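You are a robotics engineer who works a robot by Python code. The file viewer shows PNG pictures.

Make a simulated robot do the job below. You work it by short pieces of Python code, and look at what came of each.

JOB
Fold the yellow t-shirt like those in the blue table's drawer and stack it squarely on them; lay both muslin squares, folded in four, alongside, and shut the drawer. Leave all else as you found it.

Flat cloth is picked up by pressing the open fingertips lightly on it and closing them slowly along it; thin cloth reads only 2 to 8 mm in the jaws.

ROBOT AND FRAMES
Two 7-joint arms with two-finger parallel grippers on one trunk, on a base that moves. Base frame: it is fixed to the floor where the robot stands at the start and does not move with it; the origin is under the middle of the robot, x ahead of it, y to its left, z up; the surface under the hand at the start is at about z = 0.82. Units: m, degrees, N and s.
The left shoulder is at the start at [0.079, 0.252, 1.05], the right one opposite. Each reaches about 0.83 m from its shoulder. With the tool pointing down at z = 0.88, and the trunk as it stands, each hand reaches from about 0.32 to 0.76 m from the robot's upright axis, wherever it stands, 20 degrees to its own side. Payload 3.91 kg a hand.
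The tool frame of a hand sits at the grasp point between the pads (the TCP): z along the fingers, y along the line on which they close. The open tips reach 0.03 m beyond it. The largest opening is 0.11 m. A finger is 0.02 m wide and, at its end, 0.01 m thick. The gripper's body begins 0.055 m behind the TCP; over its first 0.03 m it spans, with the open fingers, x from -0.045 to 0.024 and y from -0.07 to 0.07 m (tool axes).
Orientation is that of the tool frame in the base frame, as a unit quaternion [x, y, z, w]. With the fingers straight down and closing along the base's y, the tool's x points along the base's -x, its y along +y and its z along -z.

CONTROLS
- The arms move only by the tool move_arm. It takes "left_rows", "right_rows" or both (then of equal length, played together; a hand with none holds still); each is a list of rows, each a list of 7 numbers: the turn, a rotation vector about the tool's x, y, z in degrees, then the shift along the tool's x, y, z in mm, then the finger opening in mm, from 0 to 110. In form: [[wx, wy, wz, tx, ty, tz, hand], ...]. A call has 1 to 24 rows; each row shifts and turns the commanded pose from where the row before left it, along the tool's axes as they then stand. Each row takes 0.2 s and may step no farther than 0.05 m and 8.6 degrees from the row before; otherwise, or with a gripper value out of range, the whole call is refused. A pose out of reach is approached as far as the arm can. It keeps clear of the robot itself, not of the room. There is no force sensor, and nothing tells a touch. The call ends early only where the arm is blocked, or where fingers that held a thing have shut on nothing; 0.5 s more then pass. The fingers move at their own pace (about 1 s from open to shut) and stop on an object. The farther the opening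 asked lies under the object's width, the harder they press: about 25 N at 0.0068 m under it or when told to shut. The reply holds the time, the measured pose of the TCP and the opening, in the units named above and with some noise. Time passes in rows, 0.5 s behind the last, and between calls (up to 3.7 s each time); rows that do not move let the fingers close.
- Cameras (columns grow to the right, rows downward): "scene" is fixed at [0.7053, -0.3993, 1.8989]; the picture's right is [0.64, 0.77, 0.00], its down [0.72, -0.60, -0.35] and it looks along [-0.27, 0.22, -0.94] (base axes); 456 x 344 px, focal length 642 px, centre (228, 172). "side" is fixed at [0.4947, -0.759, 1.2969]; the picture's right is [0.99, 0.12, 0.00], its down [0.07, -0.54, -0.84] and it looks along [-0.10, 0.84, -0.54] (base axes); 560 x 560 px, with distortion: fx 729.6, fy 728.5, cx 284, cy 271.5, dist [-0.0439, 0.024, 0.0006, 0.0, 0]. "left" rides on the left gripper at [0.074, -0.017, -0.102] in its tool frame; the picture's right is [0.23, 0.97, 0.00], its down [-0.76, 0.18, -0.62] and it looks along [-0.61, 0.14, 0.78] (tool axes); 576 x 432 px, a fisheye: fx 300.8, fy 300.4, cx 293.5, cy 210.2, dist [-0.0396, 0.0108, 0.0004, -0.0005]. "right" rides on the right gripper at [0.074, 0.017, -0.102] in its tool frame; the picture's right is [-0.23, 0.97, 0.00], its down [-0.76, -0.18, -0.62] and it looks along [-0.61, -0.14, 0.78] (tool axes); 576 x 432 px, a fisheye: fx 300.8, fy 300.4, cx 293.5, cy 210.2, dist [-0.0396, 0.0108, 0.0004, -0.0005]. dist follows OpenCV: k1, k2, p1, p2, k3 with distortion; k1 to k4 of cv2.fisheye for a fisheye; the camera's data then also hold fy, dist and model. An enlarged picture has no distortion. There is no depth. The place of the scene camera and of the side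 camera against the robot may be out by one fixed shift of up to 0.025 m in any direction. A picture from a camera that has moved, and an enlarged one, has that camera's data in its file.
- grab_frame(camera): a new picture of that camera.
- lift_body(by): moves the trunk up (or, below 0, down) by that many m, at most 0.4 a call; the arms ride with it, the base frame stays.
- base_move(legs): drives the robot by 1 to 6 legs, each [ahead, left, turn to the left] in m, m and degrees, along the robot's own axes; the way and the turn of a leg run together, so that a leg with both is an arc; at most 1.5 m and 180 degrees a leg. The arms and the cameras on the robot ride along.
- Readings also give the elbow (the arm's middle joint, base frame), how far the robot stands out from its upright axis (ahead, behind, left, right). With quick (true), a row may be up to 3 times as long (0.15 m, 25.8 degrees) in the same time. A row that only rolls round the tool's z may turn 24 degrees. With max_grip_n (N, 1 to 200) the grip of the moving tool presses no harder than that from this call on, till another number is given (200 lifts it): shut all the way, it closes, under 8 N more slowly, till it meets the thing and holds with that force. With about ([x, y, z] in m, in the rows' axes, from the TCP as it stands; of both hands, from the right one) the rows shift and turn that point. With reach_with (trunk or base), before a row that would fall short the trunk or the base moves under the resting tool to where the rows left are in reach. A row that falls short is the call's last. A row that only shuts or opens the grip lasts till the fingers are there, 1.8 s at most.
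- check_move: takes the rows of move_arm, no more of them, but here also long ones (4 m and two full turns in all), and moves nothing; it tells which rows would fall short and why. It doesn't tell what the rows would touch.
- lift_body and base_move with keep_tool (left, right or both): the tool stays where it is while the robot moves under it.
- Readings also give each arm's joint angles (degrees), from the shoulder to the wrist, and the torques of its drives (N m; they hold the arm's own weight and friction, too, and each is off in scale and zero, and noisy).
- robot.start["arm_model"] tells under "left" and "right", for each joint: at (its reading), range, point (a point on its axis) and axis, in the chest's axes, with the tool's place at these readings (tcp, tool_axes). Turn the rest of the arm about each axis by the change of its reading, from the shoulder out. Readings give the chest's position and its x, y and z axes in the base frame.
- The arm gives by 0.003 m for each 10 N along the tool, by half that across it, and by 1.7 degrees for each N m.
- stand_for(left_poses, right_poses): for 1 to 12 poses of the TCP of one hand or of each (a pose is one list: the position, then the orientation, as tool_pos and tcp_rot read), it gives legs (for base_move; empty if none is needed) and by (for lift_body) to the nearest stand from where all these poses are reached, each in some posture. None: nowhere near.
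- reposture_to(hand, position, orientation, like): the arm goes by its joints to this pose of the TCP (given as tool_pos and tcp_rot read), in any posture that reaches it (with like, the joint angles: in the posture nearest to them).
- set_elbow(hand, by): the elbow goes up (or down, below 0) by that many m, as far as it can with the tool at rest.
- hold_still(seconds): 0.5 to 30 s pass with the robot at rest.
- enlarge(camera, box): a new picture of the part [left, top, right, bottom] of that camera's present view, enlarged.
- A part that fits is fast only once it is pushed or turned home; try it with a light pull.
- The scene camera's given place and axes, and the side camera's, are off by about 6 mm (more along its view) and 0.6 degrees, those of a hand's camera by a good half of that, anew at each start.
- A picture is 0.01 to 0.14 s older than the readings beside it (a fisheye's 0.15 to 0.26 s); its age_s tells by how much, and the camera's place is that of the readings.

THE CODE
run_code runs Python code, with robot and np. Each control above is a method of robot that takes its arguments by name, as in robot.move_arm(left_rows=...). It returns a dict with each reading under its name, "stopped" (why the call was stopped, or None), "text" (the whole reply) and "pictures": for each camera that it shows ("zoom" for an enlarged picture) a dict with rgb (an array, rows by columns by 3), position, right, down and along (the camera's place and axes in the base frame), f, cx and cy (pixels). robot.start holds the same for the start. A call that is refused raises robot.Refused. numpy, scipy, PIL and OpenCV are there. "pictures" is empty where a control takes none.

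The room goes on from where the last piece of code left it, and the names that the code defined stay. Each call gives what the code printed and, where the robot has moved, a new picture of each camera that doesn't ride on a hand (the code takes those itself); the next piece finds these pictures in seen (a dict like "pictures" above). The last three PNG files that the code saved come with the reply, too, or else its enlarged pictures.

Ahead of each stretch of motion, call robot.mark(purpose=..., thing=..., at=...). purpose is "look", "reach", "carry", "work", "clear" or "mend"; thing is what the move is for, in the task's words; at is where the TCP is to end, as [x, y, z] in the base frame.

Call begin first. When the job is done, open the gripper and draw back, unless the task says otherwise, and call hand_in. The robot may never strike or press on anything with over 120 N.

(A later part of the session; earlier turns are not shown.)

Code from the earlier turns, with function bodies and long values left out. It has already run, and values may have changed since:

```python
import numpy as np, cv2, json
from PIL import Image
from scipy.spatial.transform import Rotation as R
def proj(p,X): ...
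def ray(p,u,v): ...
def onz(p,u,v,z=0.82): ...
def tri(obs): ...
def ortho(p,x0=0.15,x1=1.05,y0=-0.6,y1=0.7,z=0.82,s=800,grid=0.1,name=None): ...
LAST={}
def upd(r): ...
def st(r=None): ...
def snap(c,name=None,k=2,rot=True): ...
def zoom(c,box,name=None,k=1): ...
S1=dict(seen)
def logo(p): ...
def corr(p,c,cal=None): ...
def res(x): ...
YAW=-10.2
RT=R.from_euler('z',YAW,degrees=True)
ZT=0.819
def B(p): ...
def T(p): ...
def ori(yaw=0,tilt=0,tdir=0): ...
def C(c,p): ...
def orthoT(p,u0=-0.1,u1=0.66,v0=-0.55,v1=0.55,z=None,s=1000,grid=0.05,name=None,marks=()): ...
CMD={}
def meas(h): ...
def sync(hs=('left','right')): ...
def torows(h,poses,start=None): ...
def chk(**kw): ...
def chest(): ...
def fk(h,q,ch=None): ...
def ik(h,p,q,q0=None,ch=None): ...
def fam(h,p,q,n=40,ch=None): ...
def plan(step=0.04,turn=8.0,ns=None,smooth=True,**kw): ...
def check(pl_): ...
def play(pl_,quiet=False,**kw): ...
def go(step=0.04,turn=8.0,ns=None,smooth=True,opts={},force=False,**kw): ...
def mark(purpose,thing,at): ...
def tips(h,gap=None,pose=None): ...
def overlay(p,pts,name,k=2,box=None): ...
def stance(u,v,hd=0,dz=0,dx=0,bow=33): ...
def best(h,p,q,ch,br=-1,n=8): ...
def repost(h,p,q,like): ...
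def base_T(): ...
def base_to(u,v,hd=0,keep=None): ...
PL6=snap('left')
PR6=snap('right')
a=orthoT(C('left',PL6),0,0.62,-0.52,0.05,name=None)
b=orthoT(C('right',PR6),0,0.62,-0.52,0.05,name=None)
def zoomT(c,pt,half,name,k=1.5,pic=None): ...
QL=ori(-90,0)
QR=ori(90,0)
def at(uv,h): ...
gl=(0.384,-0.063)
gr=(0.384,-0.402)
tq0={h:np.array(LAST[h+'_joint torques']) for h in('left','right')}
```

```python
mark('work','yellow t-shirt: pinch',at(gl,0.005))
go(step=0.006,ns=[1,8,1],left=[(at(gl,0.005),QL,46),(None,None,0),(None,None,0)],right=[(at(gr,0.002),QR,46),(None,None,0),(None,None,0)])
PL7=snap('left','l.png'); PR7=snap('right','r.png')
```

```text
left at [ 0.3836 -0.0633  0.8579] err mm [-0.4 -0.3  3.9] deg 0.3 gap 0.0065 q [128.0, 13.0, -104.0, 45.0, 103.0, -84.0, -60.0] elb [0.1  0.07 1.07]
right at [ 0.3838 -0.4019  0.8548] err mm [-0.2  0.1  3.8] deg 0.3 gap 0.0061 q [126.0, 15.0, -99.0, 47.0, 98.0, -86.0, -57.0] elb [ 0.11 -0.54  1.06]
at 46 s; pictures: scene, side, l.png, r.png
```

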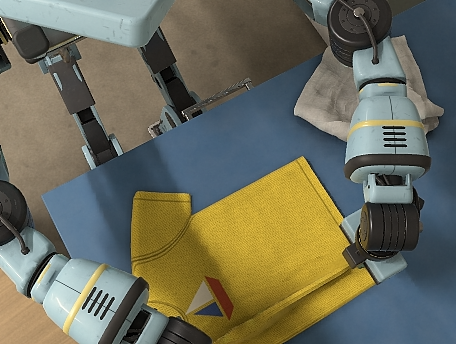

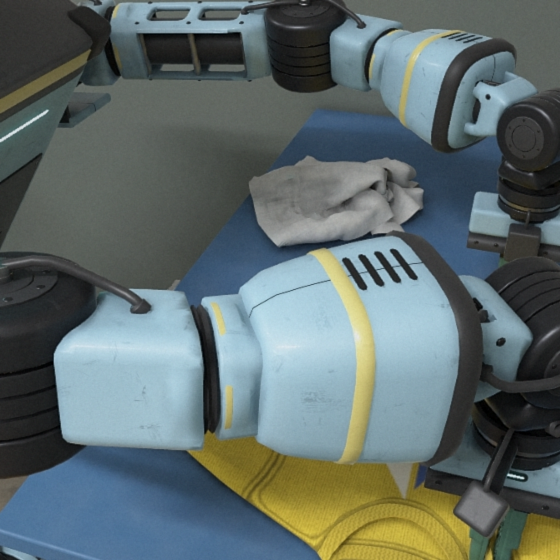

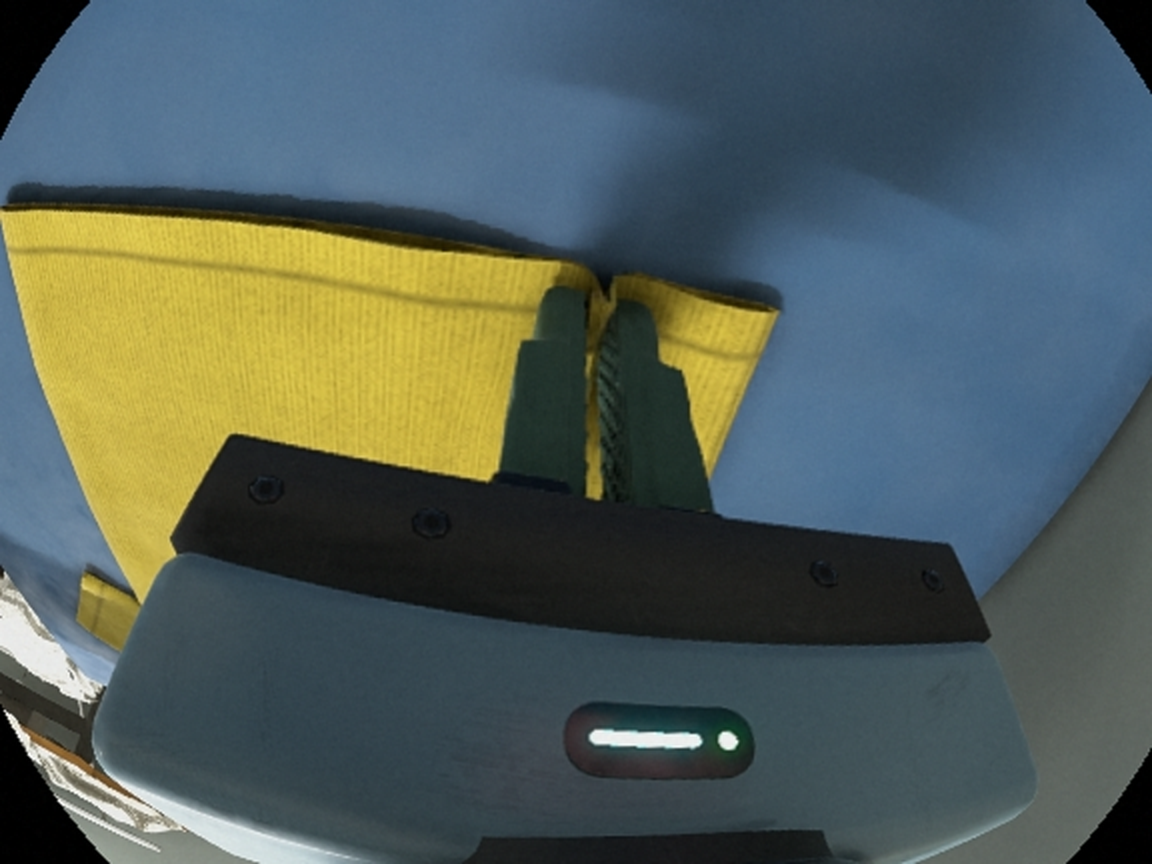

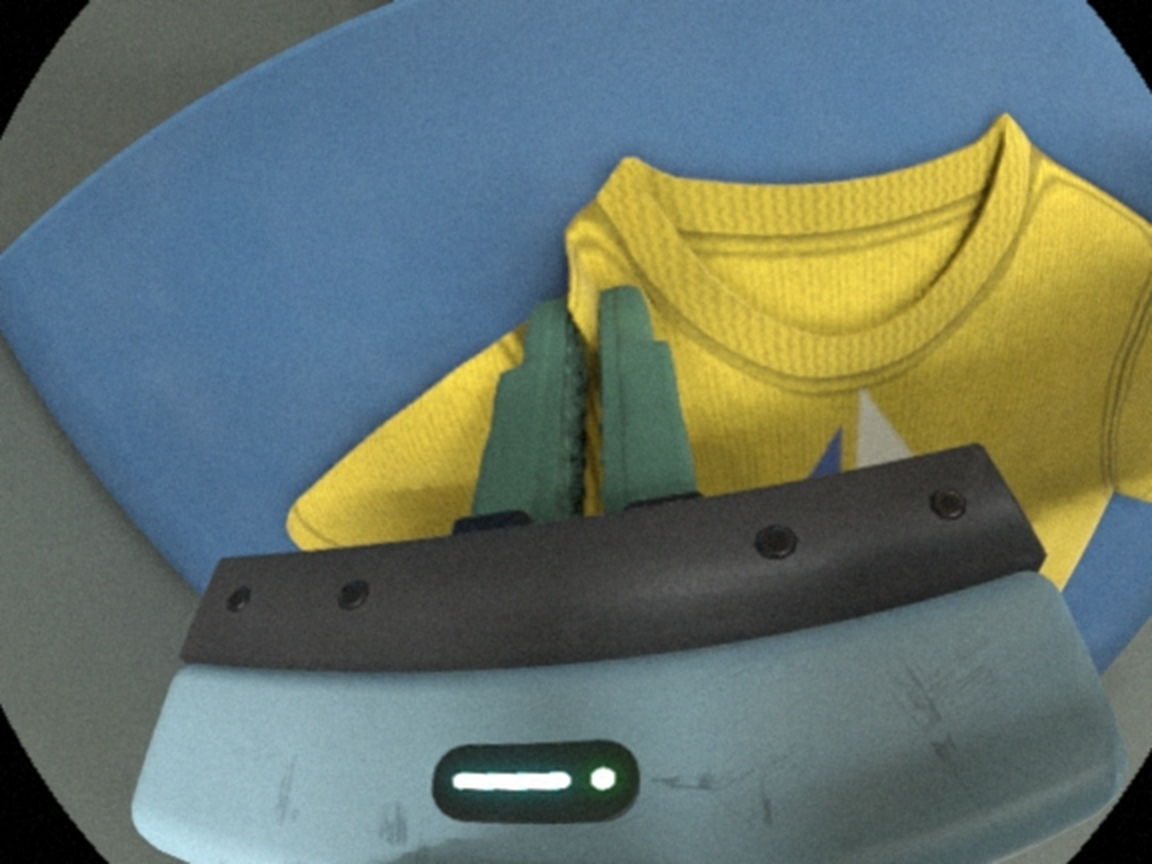

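```python
vL,vR=-0.061,-0.404
def two(u,z,tilt,g=None,dzl=0.002): return dict(left=([u,vL,z+dzl],ori(-90,tilt),g),right=([u,vR,z],ori(90,tilt),g))
def go2(ws,**kw): return go(left=[w['left'] for w in ws],right=[w['right'] for w in ws],**kw)
mark('work','yellow t-shirt: turn over with the first side folded',[0.48,vL,1.16])
go2([two(0.385,0.90,5),two(0.41,1.06,35),two(0.48,1.165,60)],step=[0.02,0.03,0.03])
PL7=snap('left','l.png'); PR7=snap('right','r.png')
```

```text
left at [ 0.4794 -0.0609  1.1675] err mm [-0.6  0.1  0.5] deg 0.3 gap 0.0036 q [150.0, 20.0, -102.0, 60.0, 72.0, -55.0, -42.0] elb [0.06 0.1  1.19]
right at [ 0.4792 -0.4036  1.1654] err mm [-0.8  0.4  0.4] deg 0.3 gap 0.004 q [149.0, 21.0, -100.0, 62.0, 69.0, -57.0, -40.0] elb [ 0.07 -0.58  1.19]
at 50 s; pictures: scene, side, l.png, r.png
```

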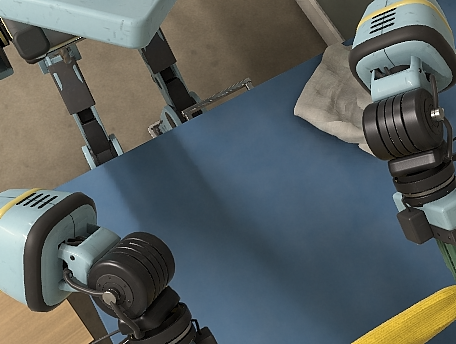

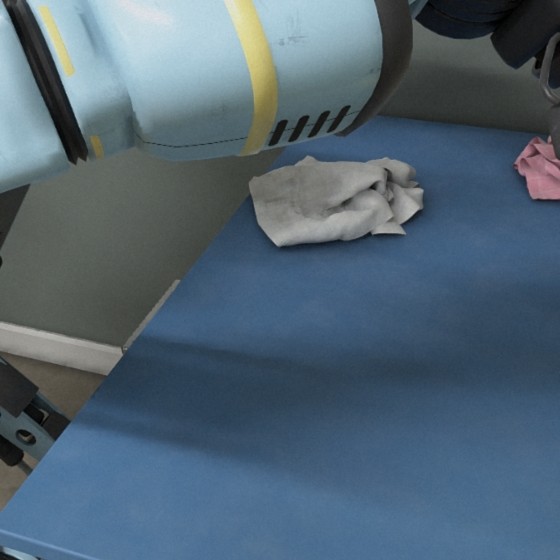

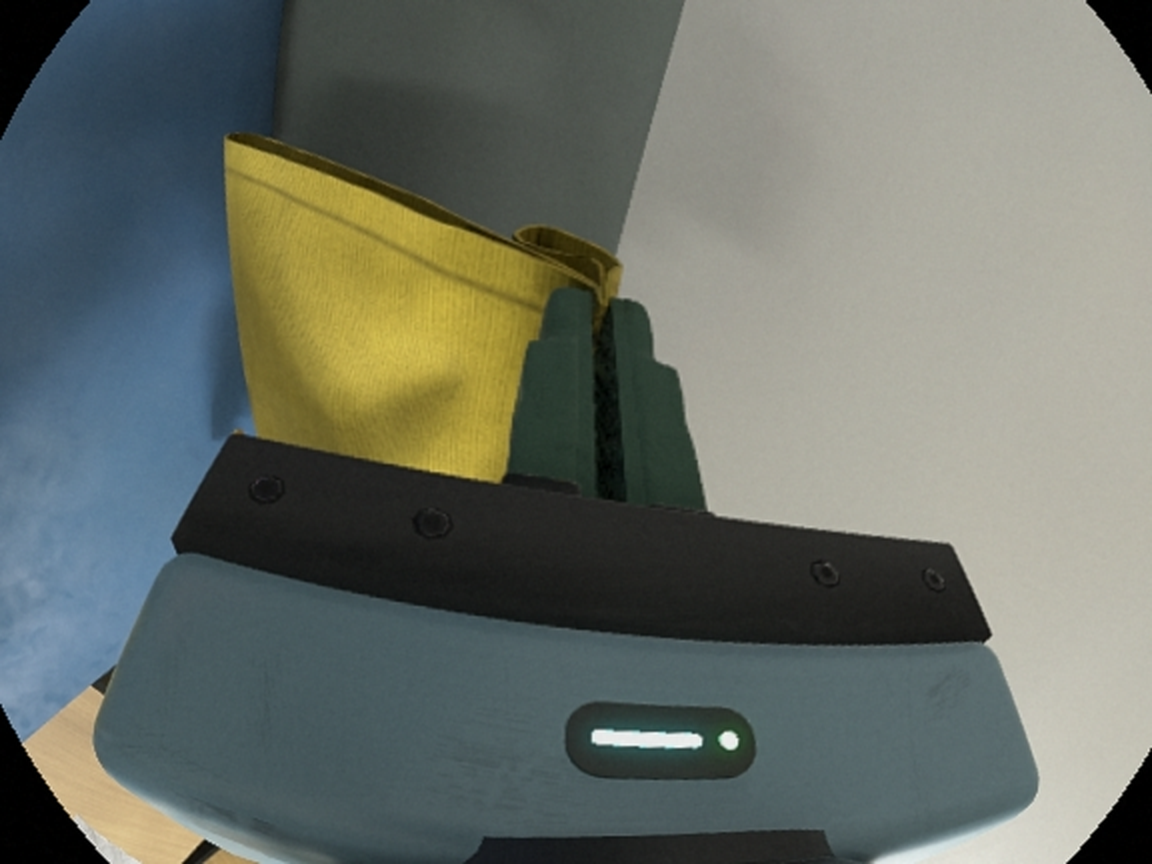

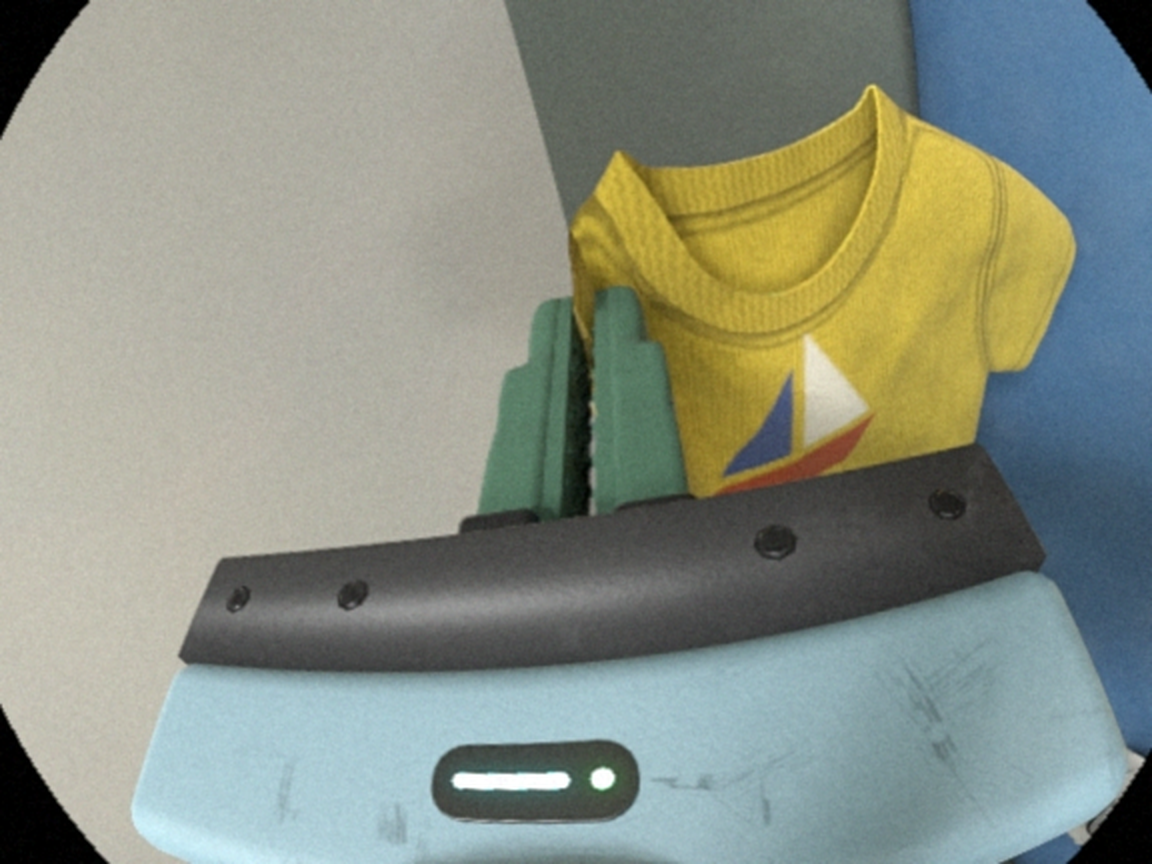

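```python
z=zoom('left',[240,95,340,185],'z1.png',1.5); z=zoom('right',[250,70,350,190],'z2.png',1.5)
print(LAST['left_finger_gap'],LAST['right_finger_gap'])
ch=stance(-0.38,-0.237)
for u,tl in((0.12,40),(0.11,30),(0.10,45)):
    print(u,tl,best('left',[u,vL,0.85],ori(-90,tl),ch),best('right',[u,vR,0.85],ori(90,tl),ch))
```

```text
0.0036 0.004
0.12 40 (12, [81.0, 40.0, -55.0, 132.0, 30.0, -100.0, -24.0], [-0.09, 0.21, 0.88]) (12, [127.0, 45.0, -106.0, 132.0, 43.0, -79.0, 5.0], [-0.05, -0.7, 1.06])
0.11 30 (15, [99.0, 45.0, -70.0, 129.0, 49.0, -96.0, -15.0], [-0.07, 0.23, 0.95]) (15, [130.0, 44.0, -104.0, 129.0, 57.0, -78.0, 0.0], [-0.05, -0.7, 1.07])
0.1 45 (6, [78.0, 42.0, -56.0, 138.0, 22.0, -100.0, -22.0], [-0.1, 0.22, 0.88]) (7, [125.0, 45.0, -107.0, 137.0, 34.0, -84.0, 10.0], [-0.05, -0.7, 1.05])
at 52 s; pictures: z1.png, z2.png
```

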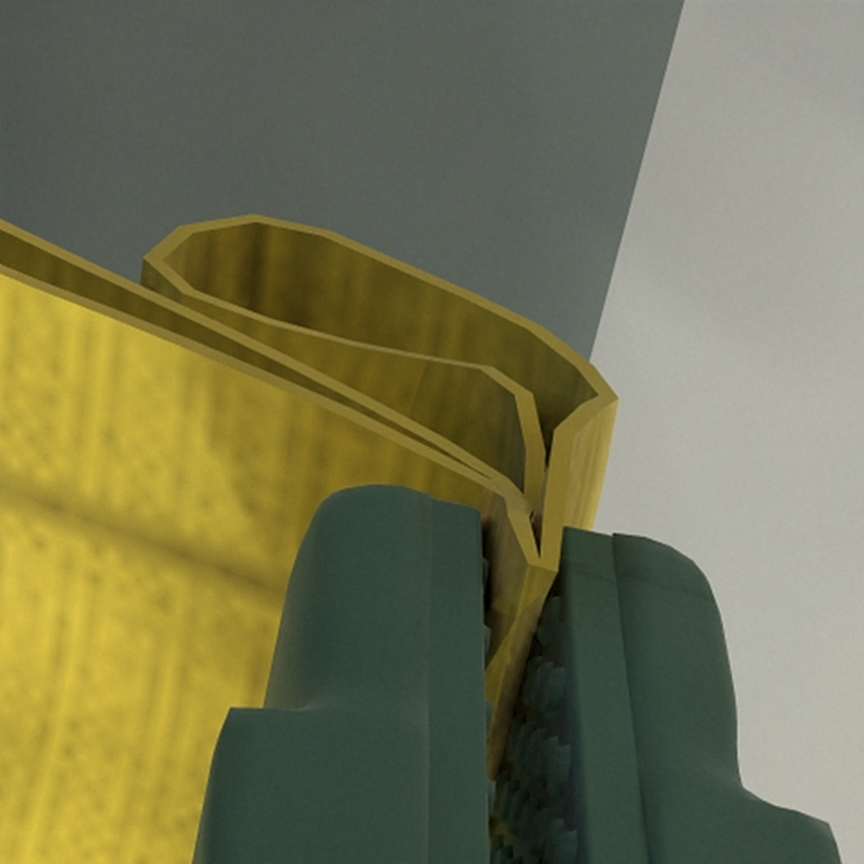

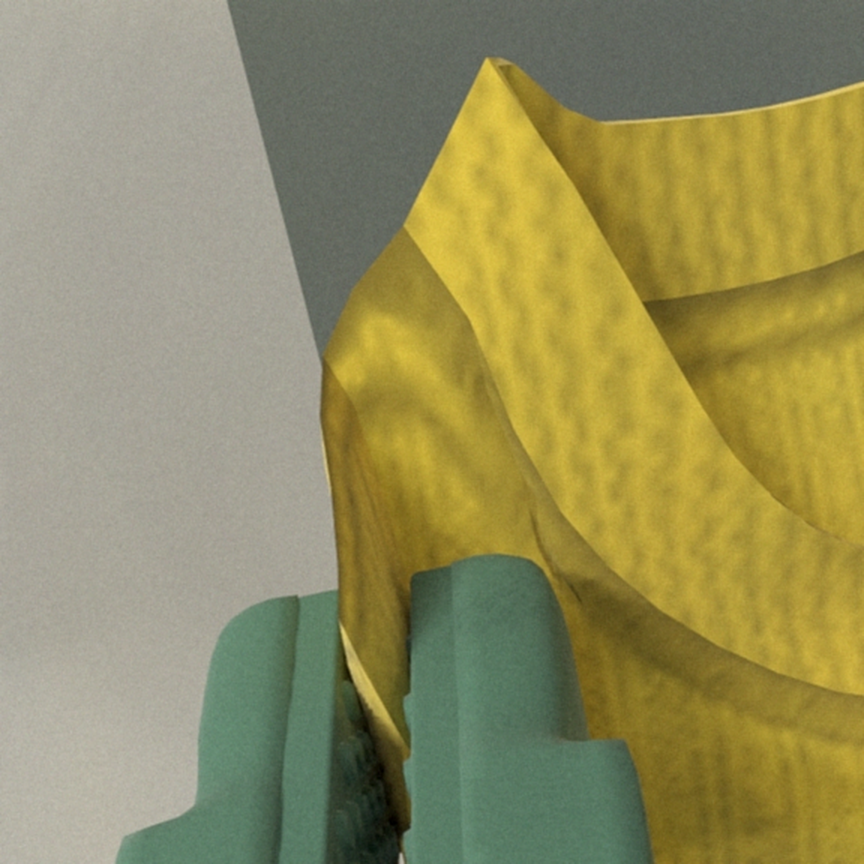

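```python
mark('work','yellow t-shirt: lay face down with the first side folded',[0.165,vL,0.863])
go2([two(0.487,1.148,60),two(0.43,1.105,56),two(0.21,0.895,36),two(0.168,0.862,32)],step=[0.012,0.022,0.028,0.018])
PL7=snap('left','l.png'); PR7=snap('right','r.png')
orthoT(C('scene',snap('scene')),0,0.62,-0.52,0.05,s=1500,name='o2.png',grid=0.05);
```

```text
left at [ 0.1666 -0.0608  0.8641] err mm [-1.4  0.2  0.1] deg 0.2 gap 0.0032 q [142.0, 44.0, -116.0, 135.0, 58.0, -73.0, 8.0] elb [0.02 0.23 1.12]
right at [ 0.1673 -0.404   0.8625] err mm [-0.7  0.   0.5] deg 0.1 gap 0.004 q [138.0, 45.0, -111.0, 135.0, 57.0, -77.0, 7.0] elb [ 0.03 -0.7   1.1 ]
at 56 s; pictures: scene, side, l.png, r.png, o2.png
```

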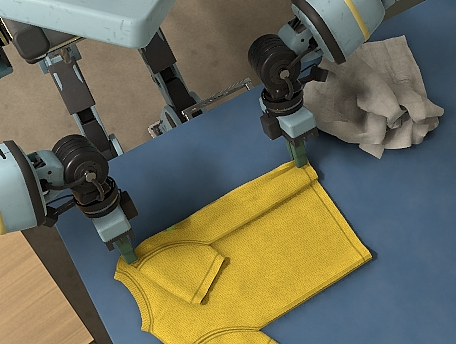

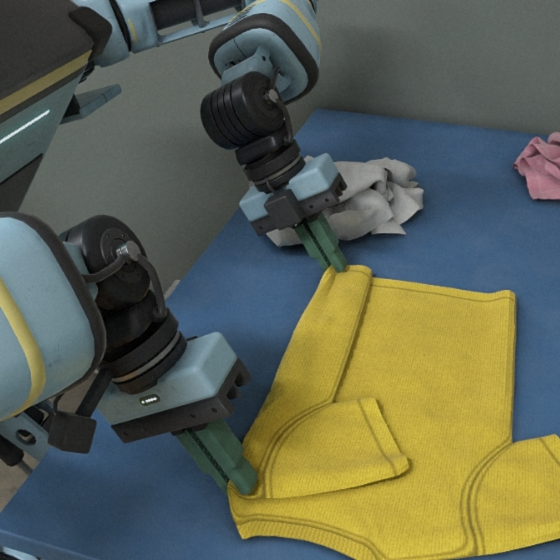

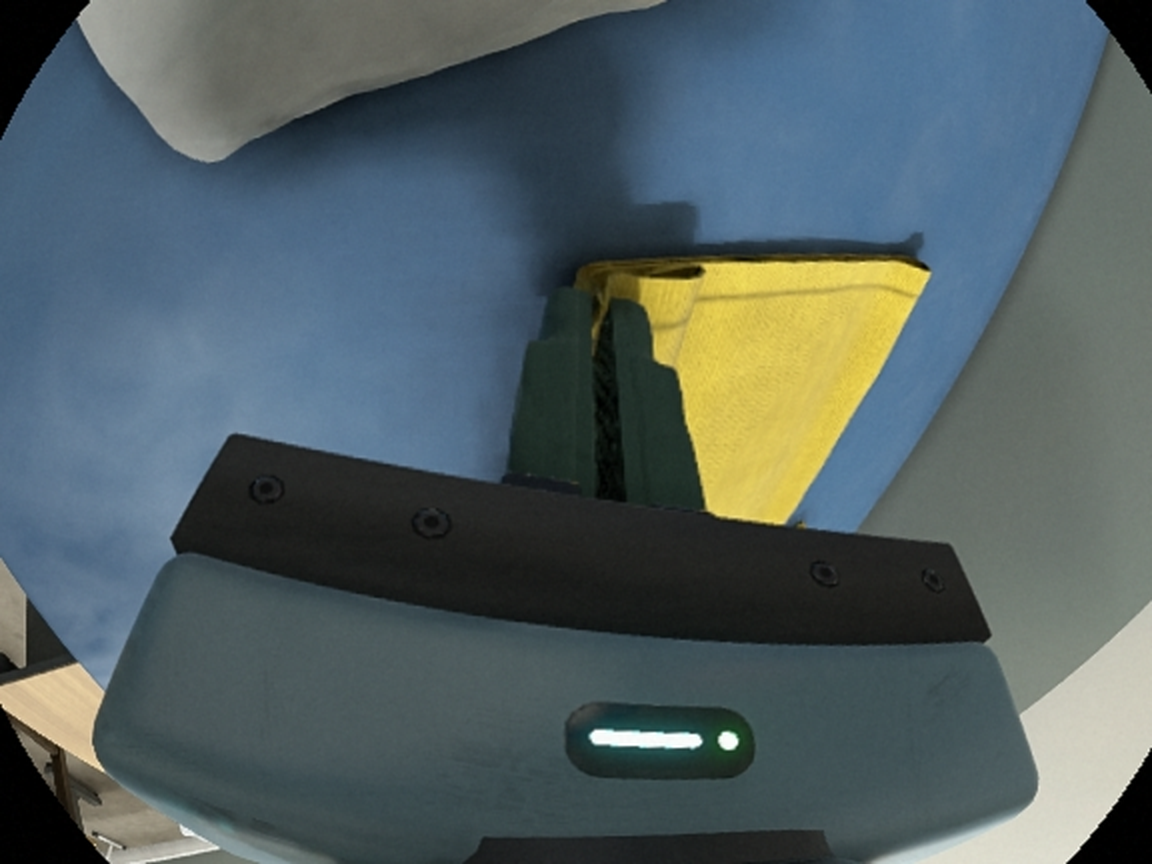

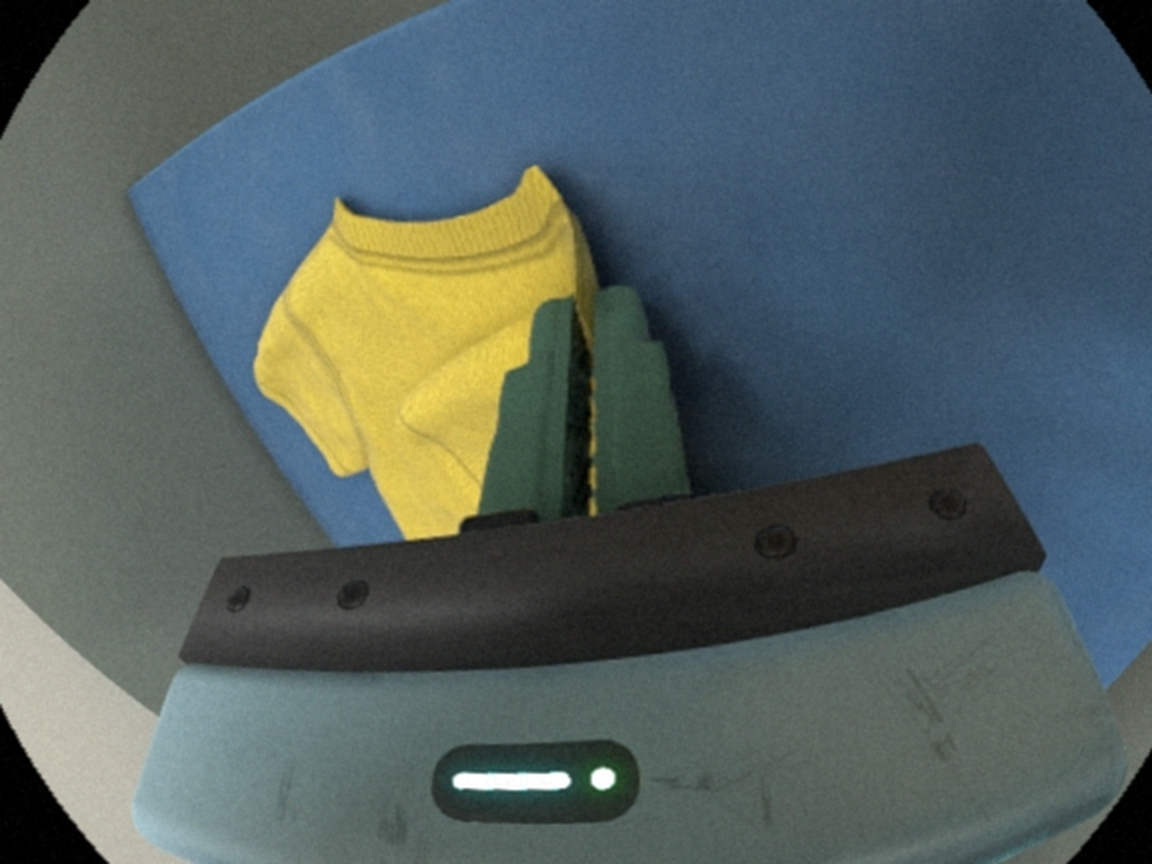

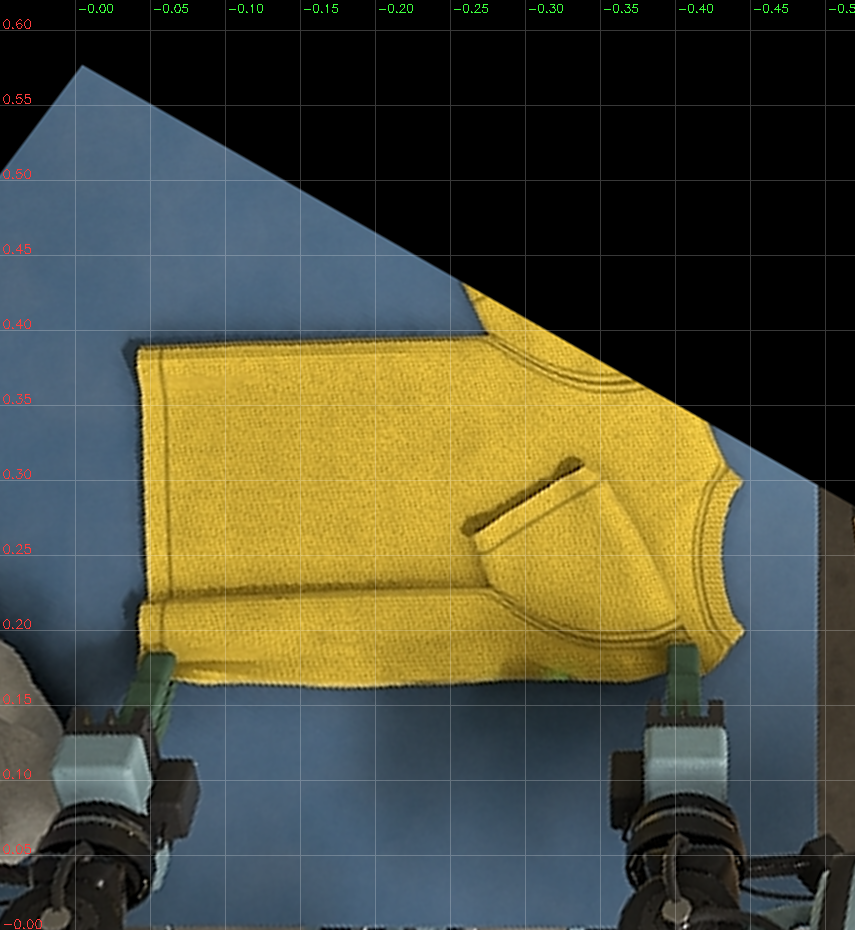

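```python
mark('clear','yellow t-shirt',[0.28,-0.06,0.96])
go2([two(0.168,0.863,32,20),two(0.158,0.895,30,22)],step=[0.02,0.02],ns=[2,2])
go(left=[([0.27,-0.06,0.95],ori(-90,0),32)],right=[([0.33,-0.36,0.95],ori(90,0),32)])
base_to(-0.22,-0.237,0.3)
PL7=snap('left','l.png'); PR7=snap('right','r.png')
a=orthoT(C('left',PL7),0.1,0.55,-0.25,0.05,s=1600,z=ZT+0.005); b=orthoT(C('right',PR7),0.1,0.55,-0.5,-0.2,s=1600,z=ZT+0.005)
Image.fromarray(np.hstack([a,b])).save('o1.png')
```

```text
left at [ 0.1571 -0.0613  0.8974] err mm [-0.9 -0.3  0.4] deg 0.1 gap 0.0202 q [147.0, 44.0, -113.0, 136.0, 67.0, -74.0, 5.0] elb [0.01 0.23 1.14]
right at [ 0.1574 -0.4041  0.8949] err mm [-0.6 -0.1 -0.1] deg 0.1 gap 0.0227 q [142.0, 46.0, -108.0, 136.0, 66.0, -79.0, 4.0] elb [ 0.02 -0.7   1.12]
left at [ 0.2693 -0.0597  0.9501] err mm [-0.7  0.3  0.1] deg 0.2 gap 0.0324 q [144.0, 31.0, -106.0, 86.0, 108.0, -86.0, -38.0] elb [0.06 0.17 1.15]
right at [ 0.3296 -0.3599  0.9496] err mm [-0.4  0.1 -0.4] deg 0.2 gap 0.0328 q [138.0, 18.0, -101.0, 65.0, 105.0, -91.0, -44.0] elb [ 0.1  -0.56  1.13]
base [-0.22  -0.239  0.6  ] None t 62.0 [array([ 0.351, -0.059,  0.95 ]), array([ 0.412, -0.359,  0.95 ])]
at 62 s; pictures: scene, side, l.png, r.png, o1.png
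```

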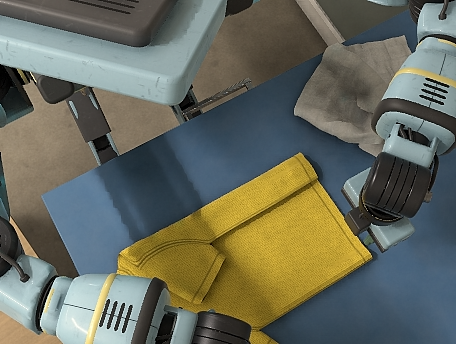

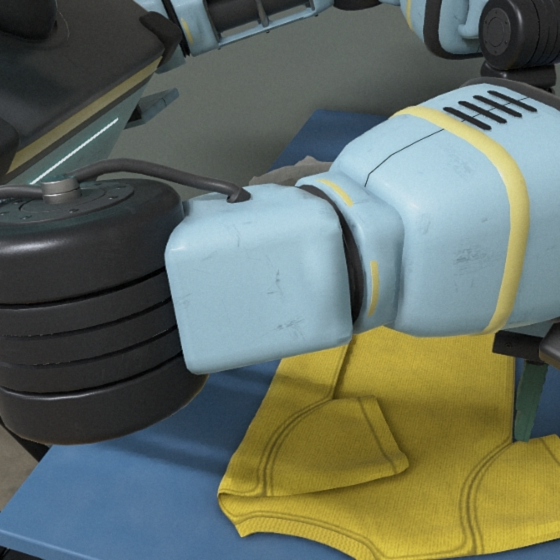

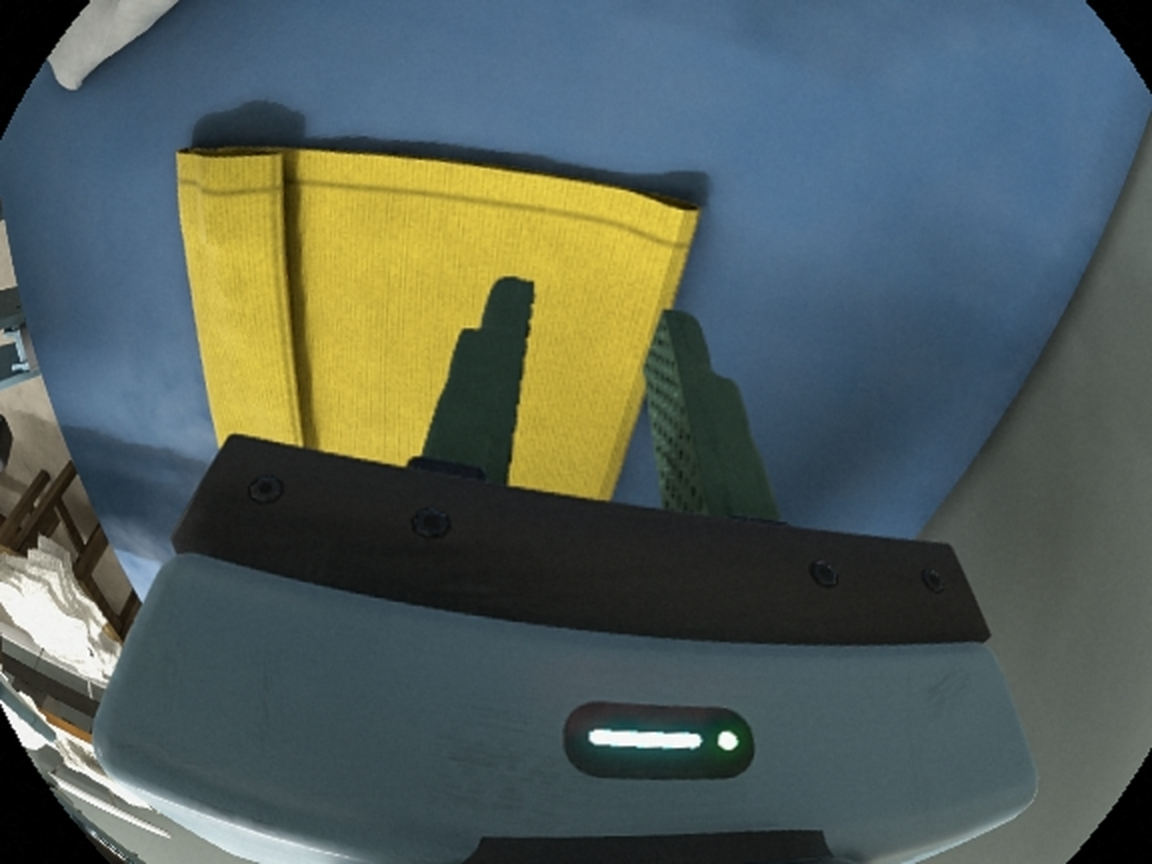

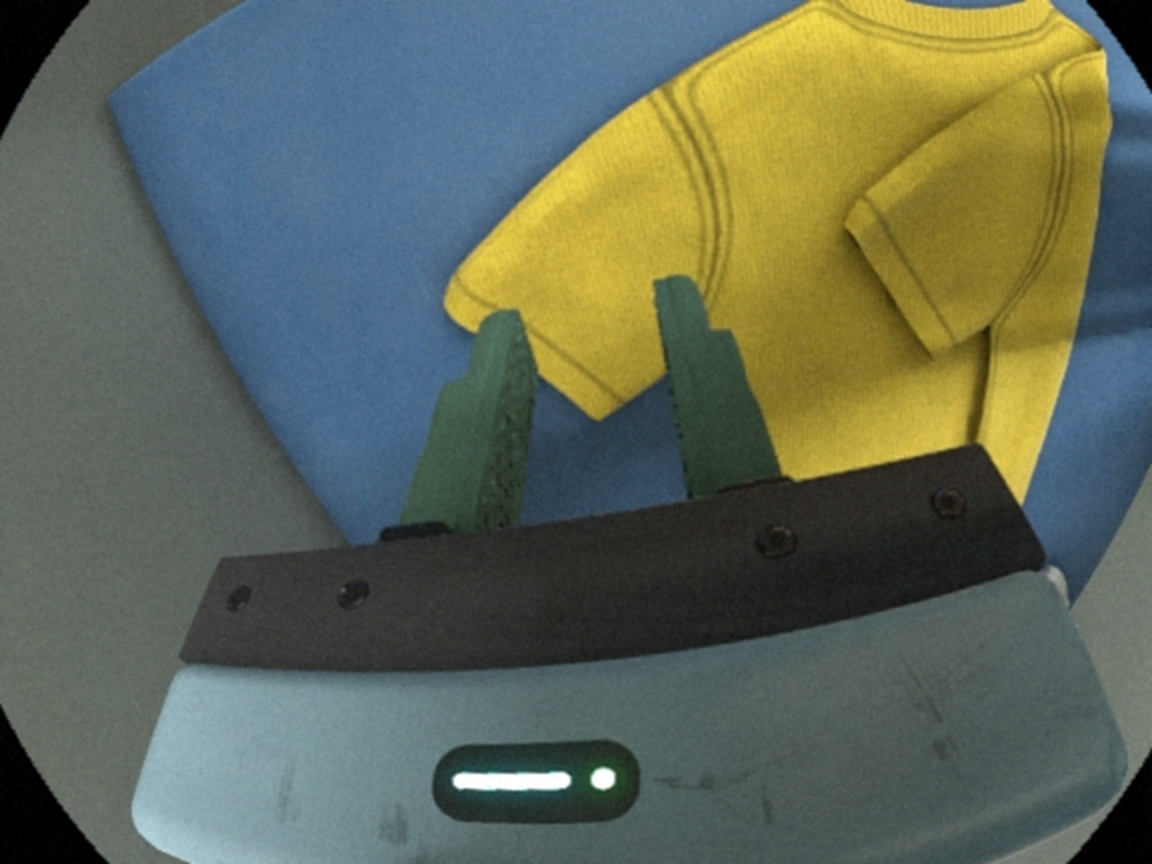

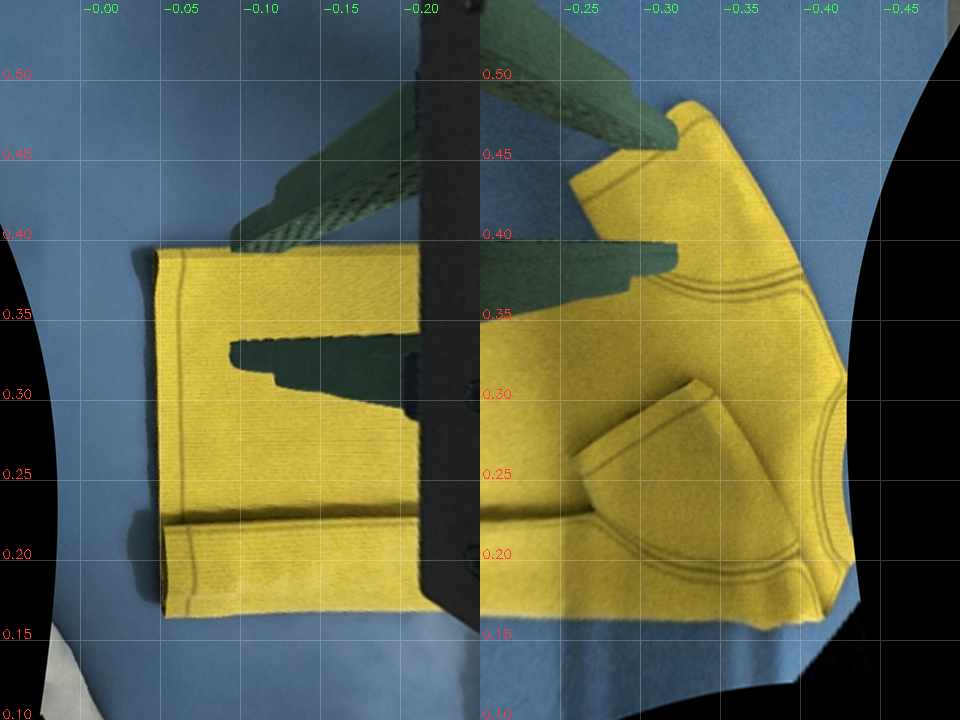

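```python
ZC={'left':0.8578,'right':0.8547}   # told TCP height with the tips on two layers of shirt
aL=np.array([0.390,-0.062,0]); aR=np.array([0.468,-0.331,0]); zz=lambda z:np.array([0,0,z])
QL2=ori(-90,-5)
mark('reach','yellow t-shirt: second side',aL+zz(ZC['left']))
pl_=plan(step=[0.035,0.012],left=[(aL+zz(ZC['left']+0.022),QL2,36),(aL+zz(ZC['left']-0.004),QL2,36)],right=[(aR+zz(ZC['right']+0.022),QR,32),(aR+zz(ZC['right']-0.004),QR,32)])
print(check(pl_)); 
if 'every' in check(pl_): play(pl_)
PL7=snap('left','l.png'); PR7=snap('right','r.png')
```

```text
every row is in reach
left at [ 0.3896 -0.0616  0.8575] err mm [-0.4  0.4  3.7] deg 0.4 gap 0.0349 q [133.0, 24.0, -108.0, 72.0, 106.0, -83.0, -46.0] elb [0.17 0.13 1.09]
right at [ 0.4673 -0.3314  0.8544] err mm [-0.7 -0.4  3.7] deg 0.3 gap 0.0317 q [126.0, 4.0, -100.0, 37.0, 100.0, -86.0, -57.0] elb [ 0.2  -0.48  1.06]
at 64 s; pictures: scene, side, l.png, r.png
```

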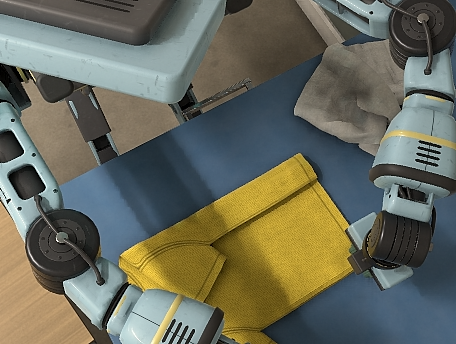

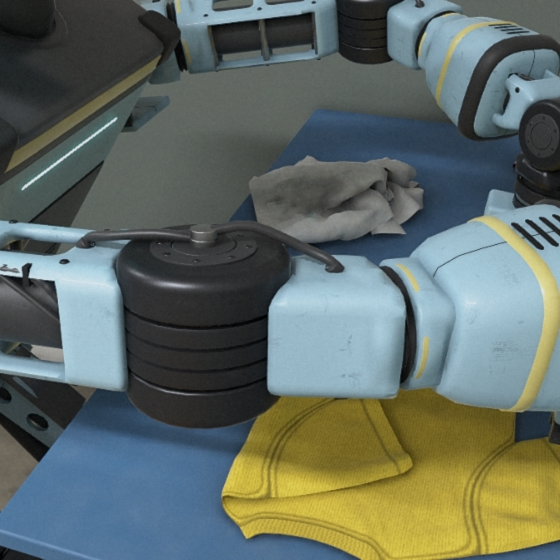

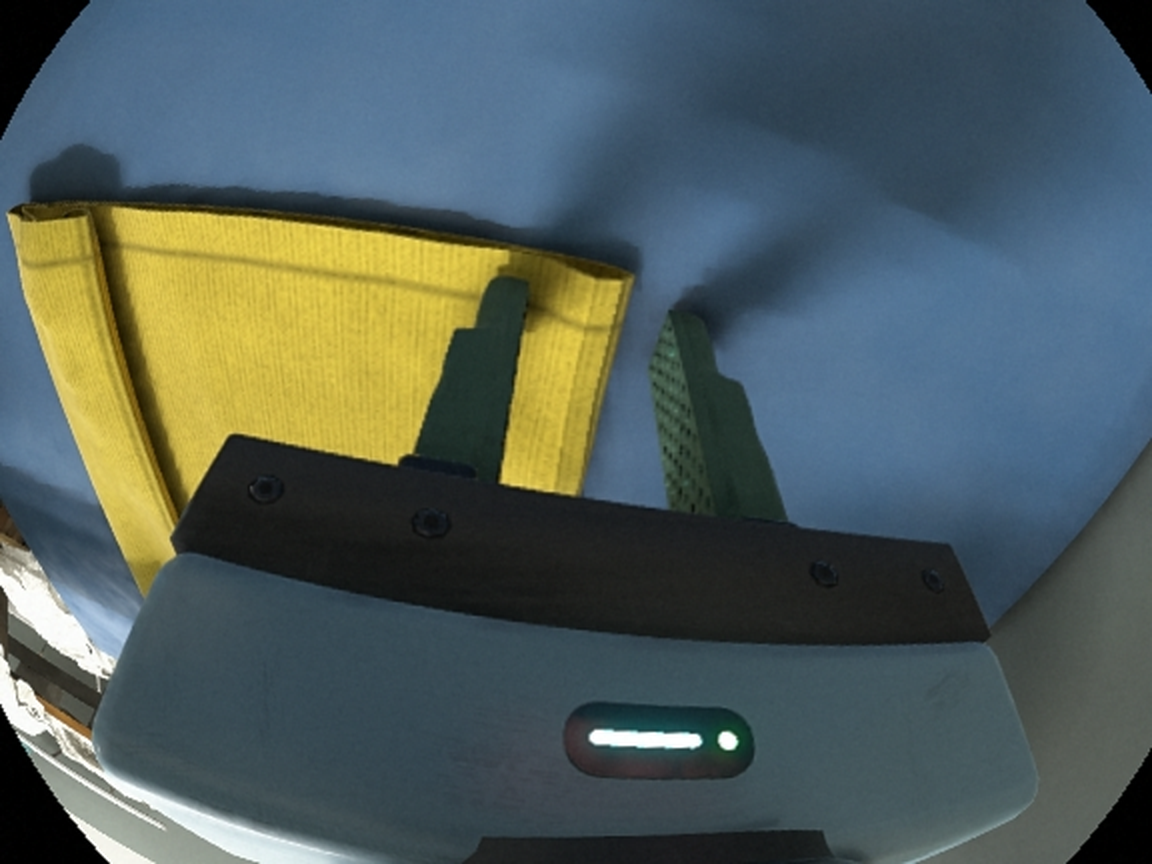

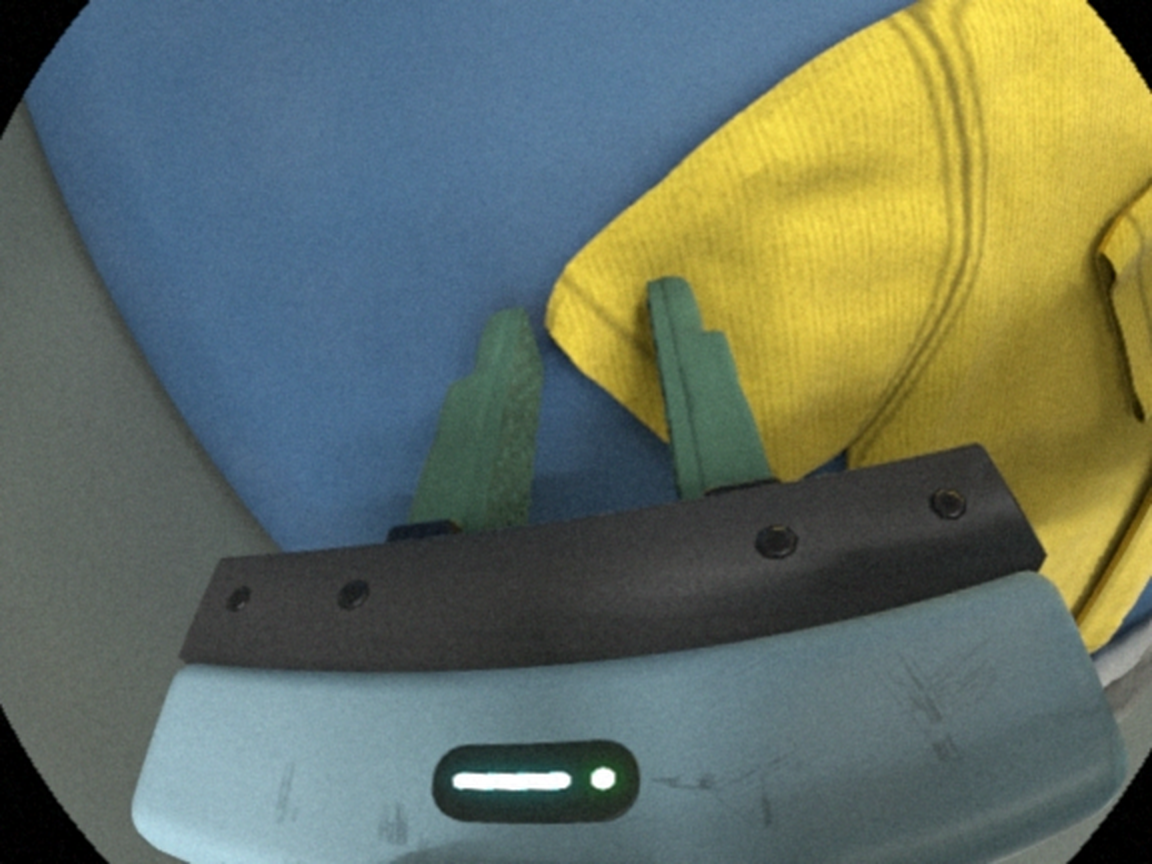

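```python
mark('work','yellow t-shirt: pinch the second side',aL+[-0.015,0,ZC['left']])
go(step=0.006,ns=[7,1],smooth=False,left=[(aL+[-0.015,0,ZC['left']-0.004],QL2,0),(None,None,0)],right=[(aR+[-0.013,0,ZC['right']-0.004],QR,0),(None,None,0)])
PL7=snap('left'); PR7=snap('right')
z=zoom('left',[230,90,370,210],'z1.png',1.3); z=zoom('right',[230,90,370,210],'z2.png',1.3)
```

```text
left at [ 0.3751 -0.0625  0.8565] err mm [ 0.1 -0.5  2.7] deg 0.3 gap 0.0043 q [133.0, 26.0, -108.0, 76.0, 106.0, -83.0, -43.0] elb [0.16 0.14 1.1 ]
right at [ 0.4557 -0.3313  0.8542] err mm [ 0.7 -0.3  3.5] deg 0.4 gap 0.0029 q [127.0, 7.0, -103.0, 45.0, 102.0, -84.0, -52.0] elb [ 0.19 -0.5   1.07]
at 66 s; pictures: scene, side, z1.png, z2.png
```

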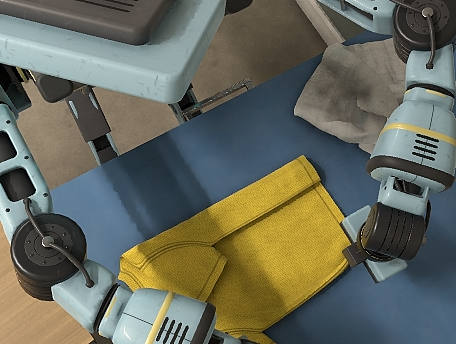

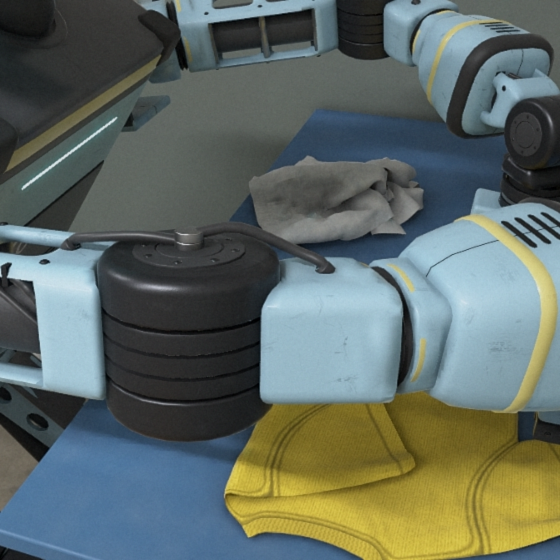

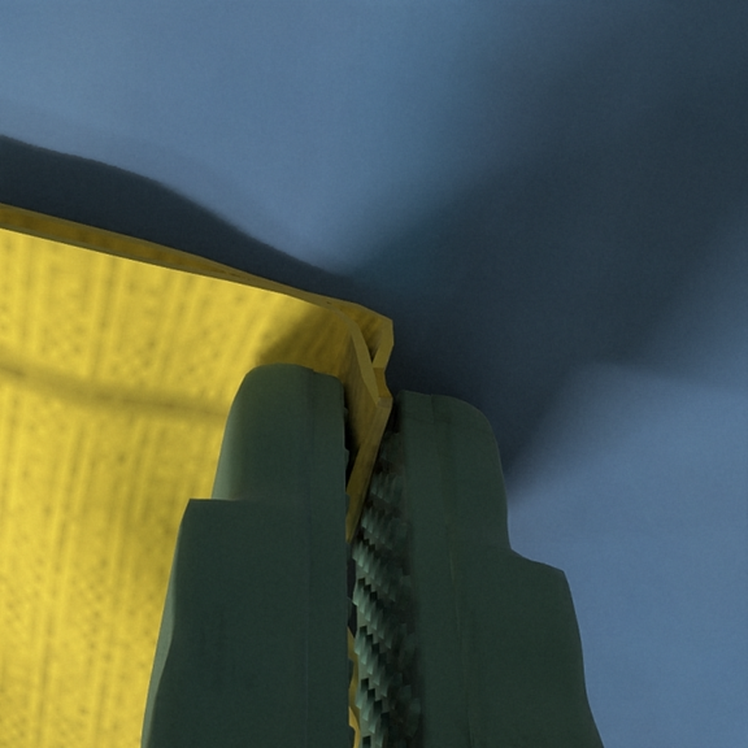

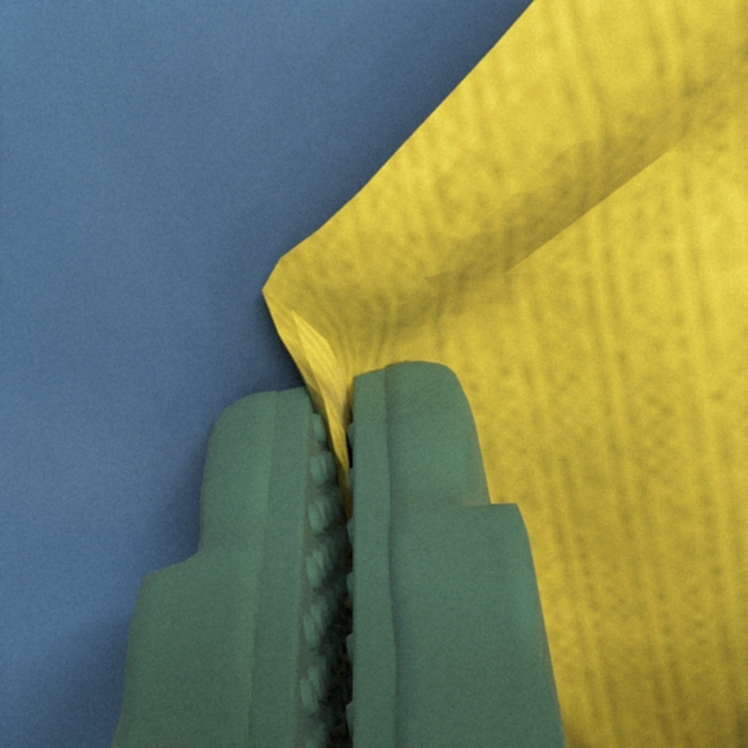

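```python
ZTt={'left':0.8248,'right':0.8217}   # told height of tips on the bare table
def tcp(h,u,v,hh,q):
    return np.array([u,v,ZTt[h]+hh])-0.03*RT.inv().apply(q.apply([0,0,1]))
def tipT(h):
    p,q=meas(h); t=T(p+q.apply([0,0,0.03])); t[2]-=ZTt[h]; return t
L_=[];R_=[]
for th in np.linspace(0,180,15)[1:]:
    f=th/180; c,s=np.cos(np.radians(th)),np.sin(np.radians(th))
    q=ori(-90,-5+45*f); L_.append((tcp('left',0.337+0.036*c,-0.0625,0.003+0.028*s+0.012*f,q),q,0))
    q=ori(90,26*f); R_.append((tcp('right',0.337+0.119*c,-0.3313,0.003+0.085*s+0.016*f,q),q,0))
mark('work','yellow t-shirt: fold the second side',R_[-1][0])
go(left=L_,right=R_,step=0.045)
PL7=snap('left','l.png'); PR7=snap('right','r.png')
orthoT(C('scene',snap('scene')),0.05,0.5,-0.52,0.05,s=1500,name='o2.png',grid=0.05,z=ZT+0.008);
```

```text
left at [ 0.2824 -0.063   0.8634] err mm [ 0.7 -0.5  0.6] deg 0.3 gap 0.0036 q [141.0, 42.0, -118.0, 132.0, 48.0, -72.0, 11.0] elb [0.11 0.22 1.12]
right at [ 0.2039 -0.3312  0.867 ] err mm [-1.   0.1 -0.7] deg 0.1 gap 0.0029 q [142.0, 29.0, -111.0, 135.0, 68.0, -78.0, 20.0] elb [ 0.15 -0.62  1.14]
at 69 s; pictures: scene, side, l.png, r.png, o2.png
```

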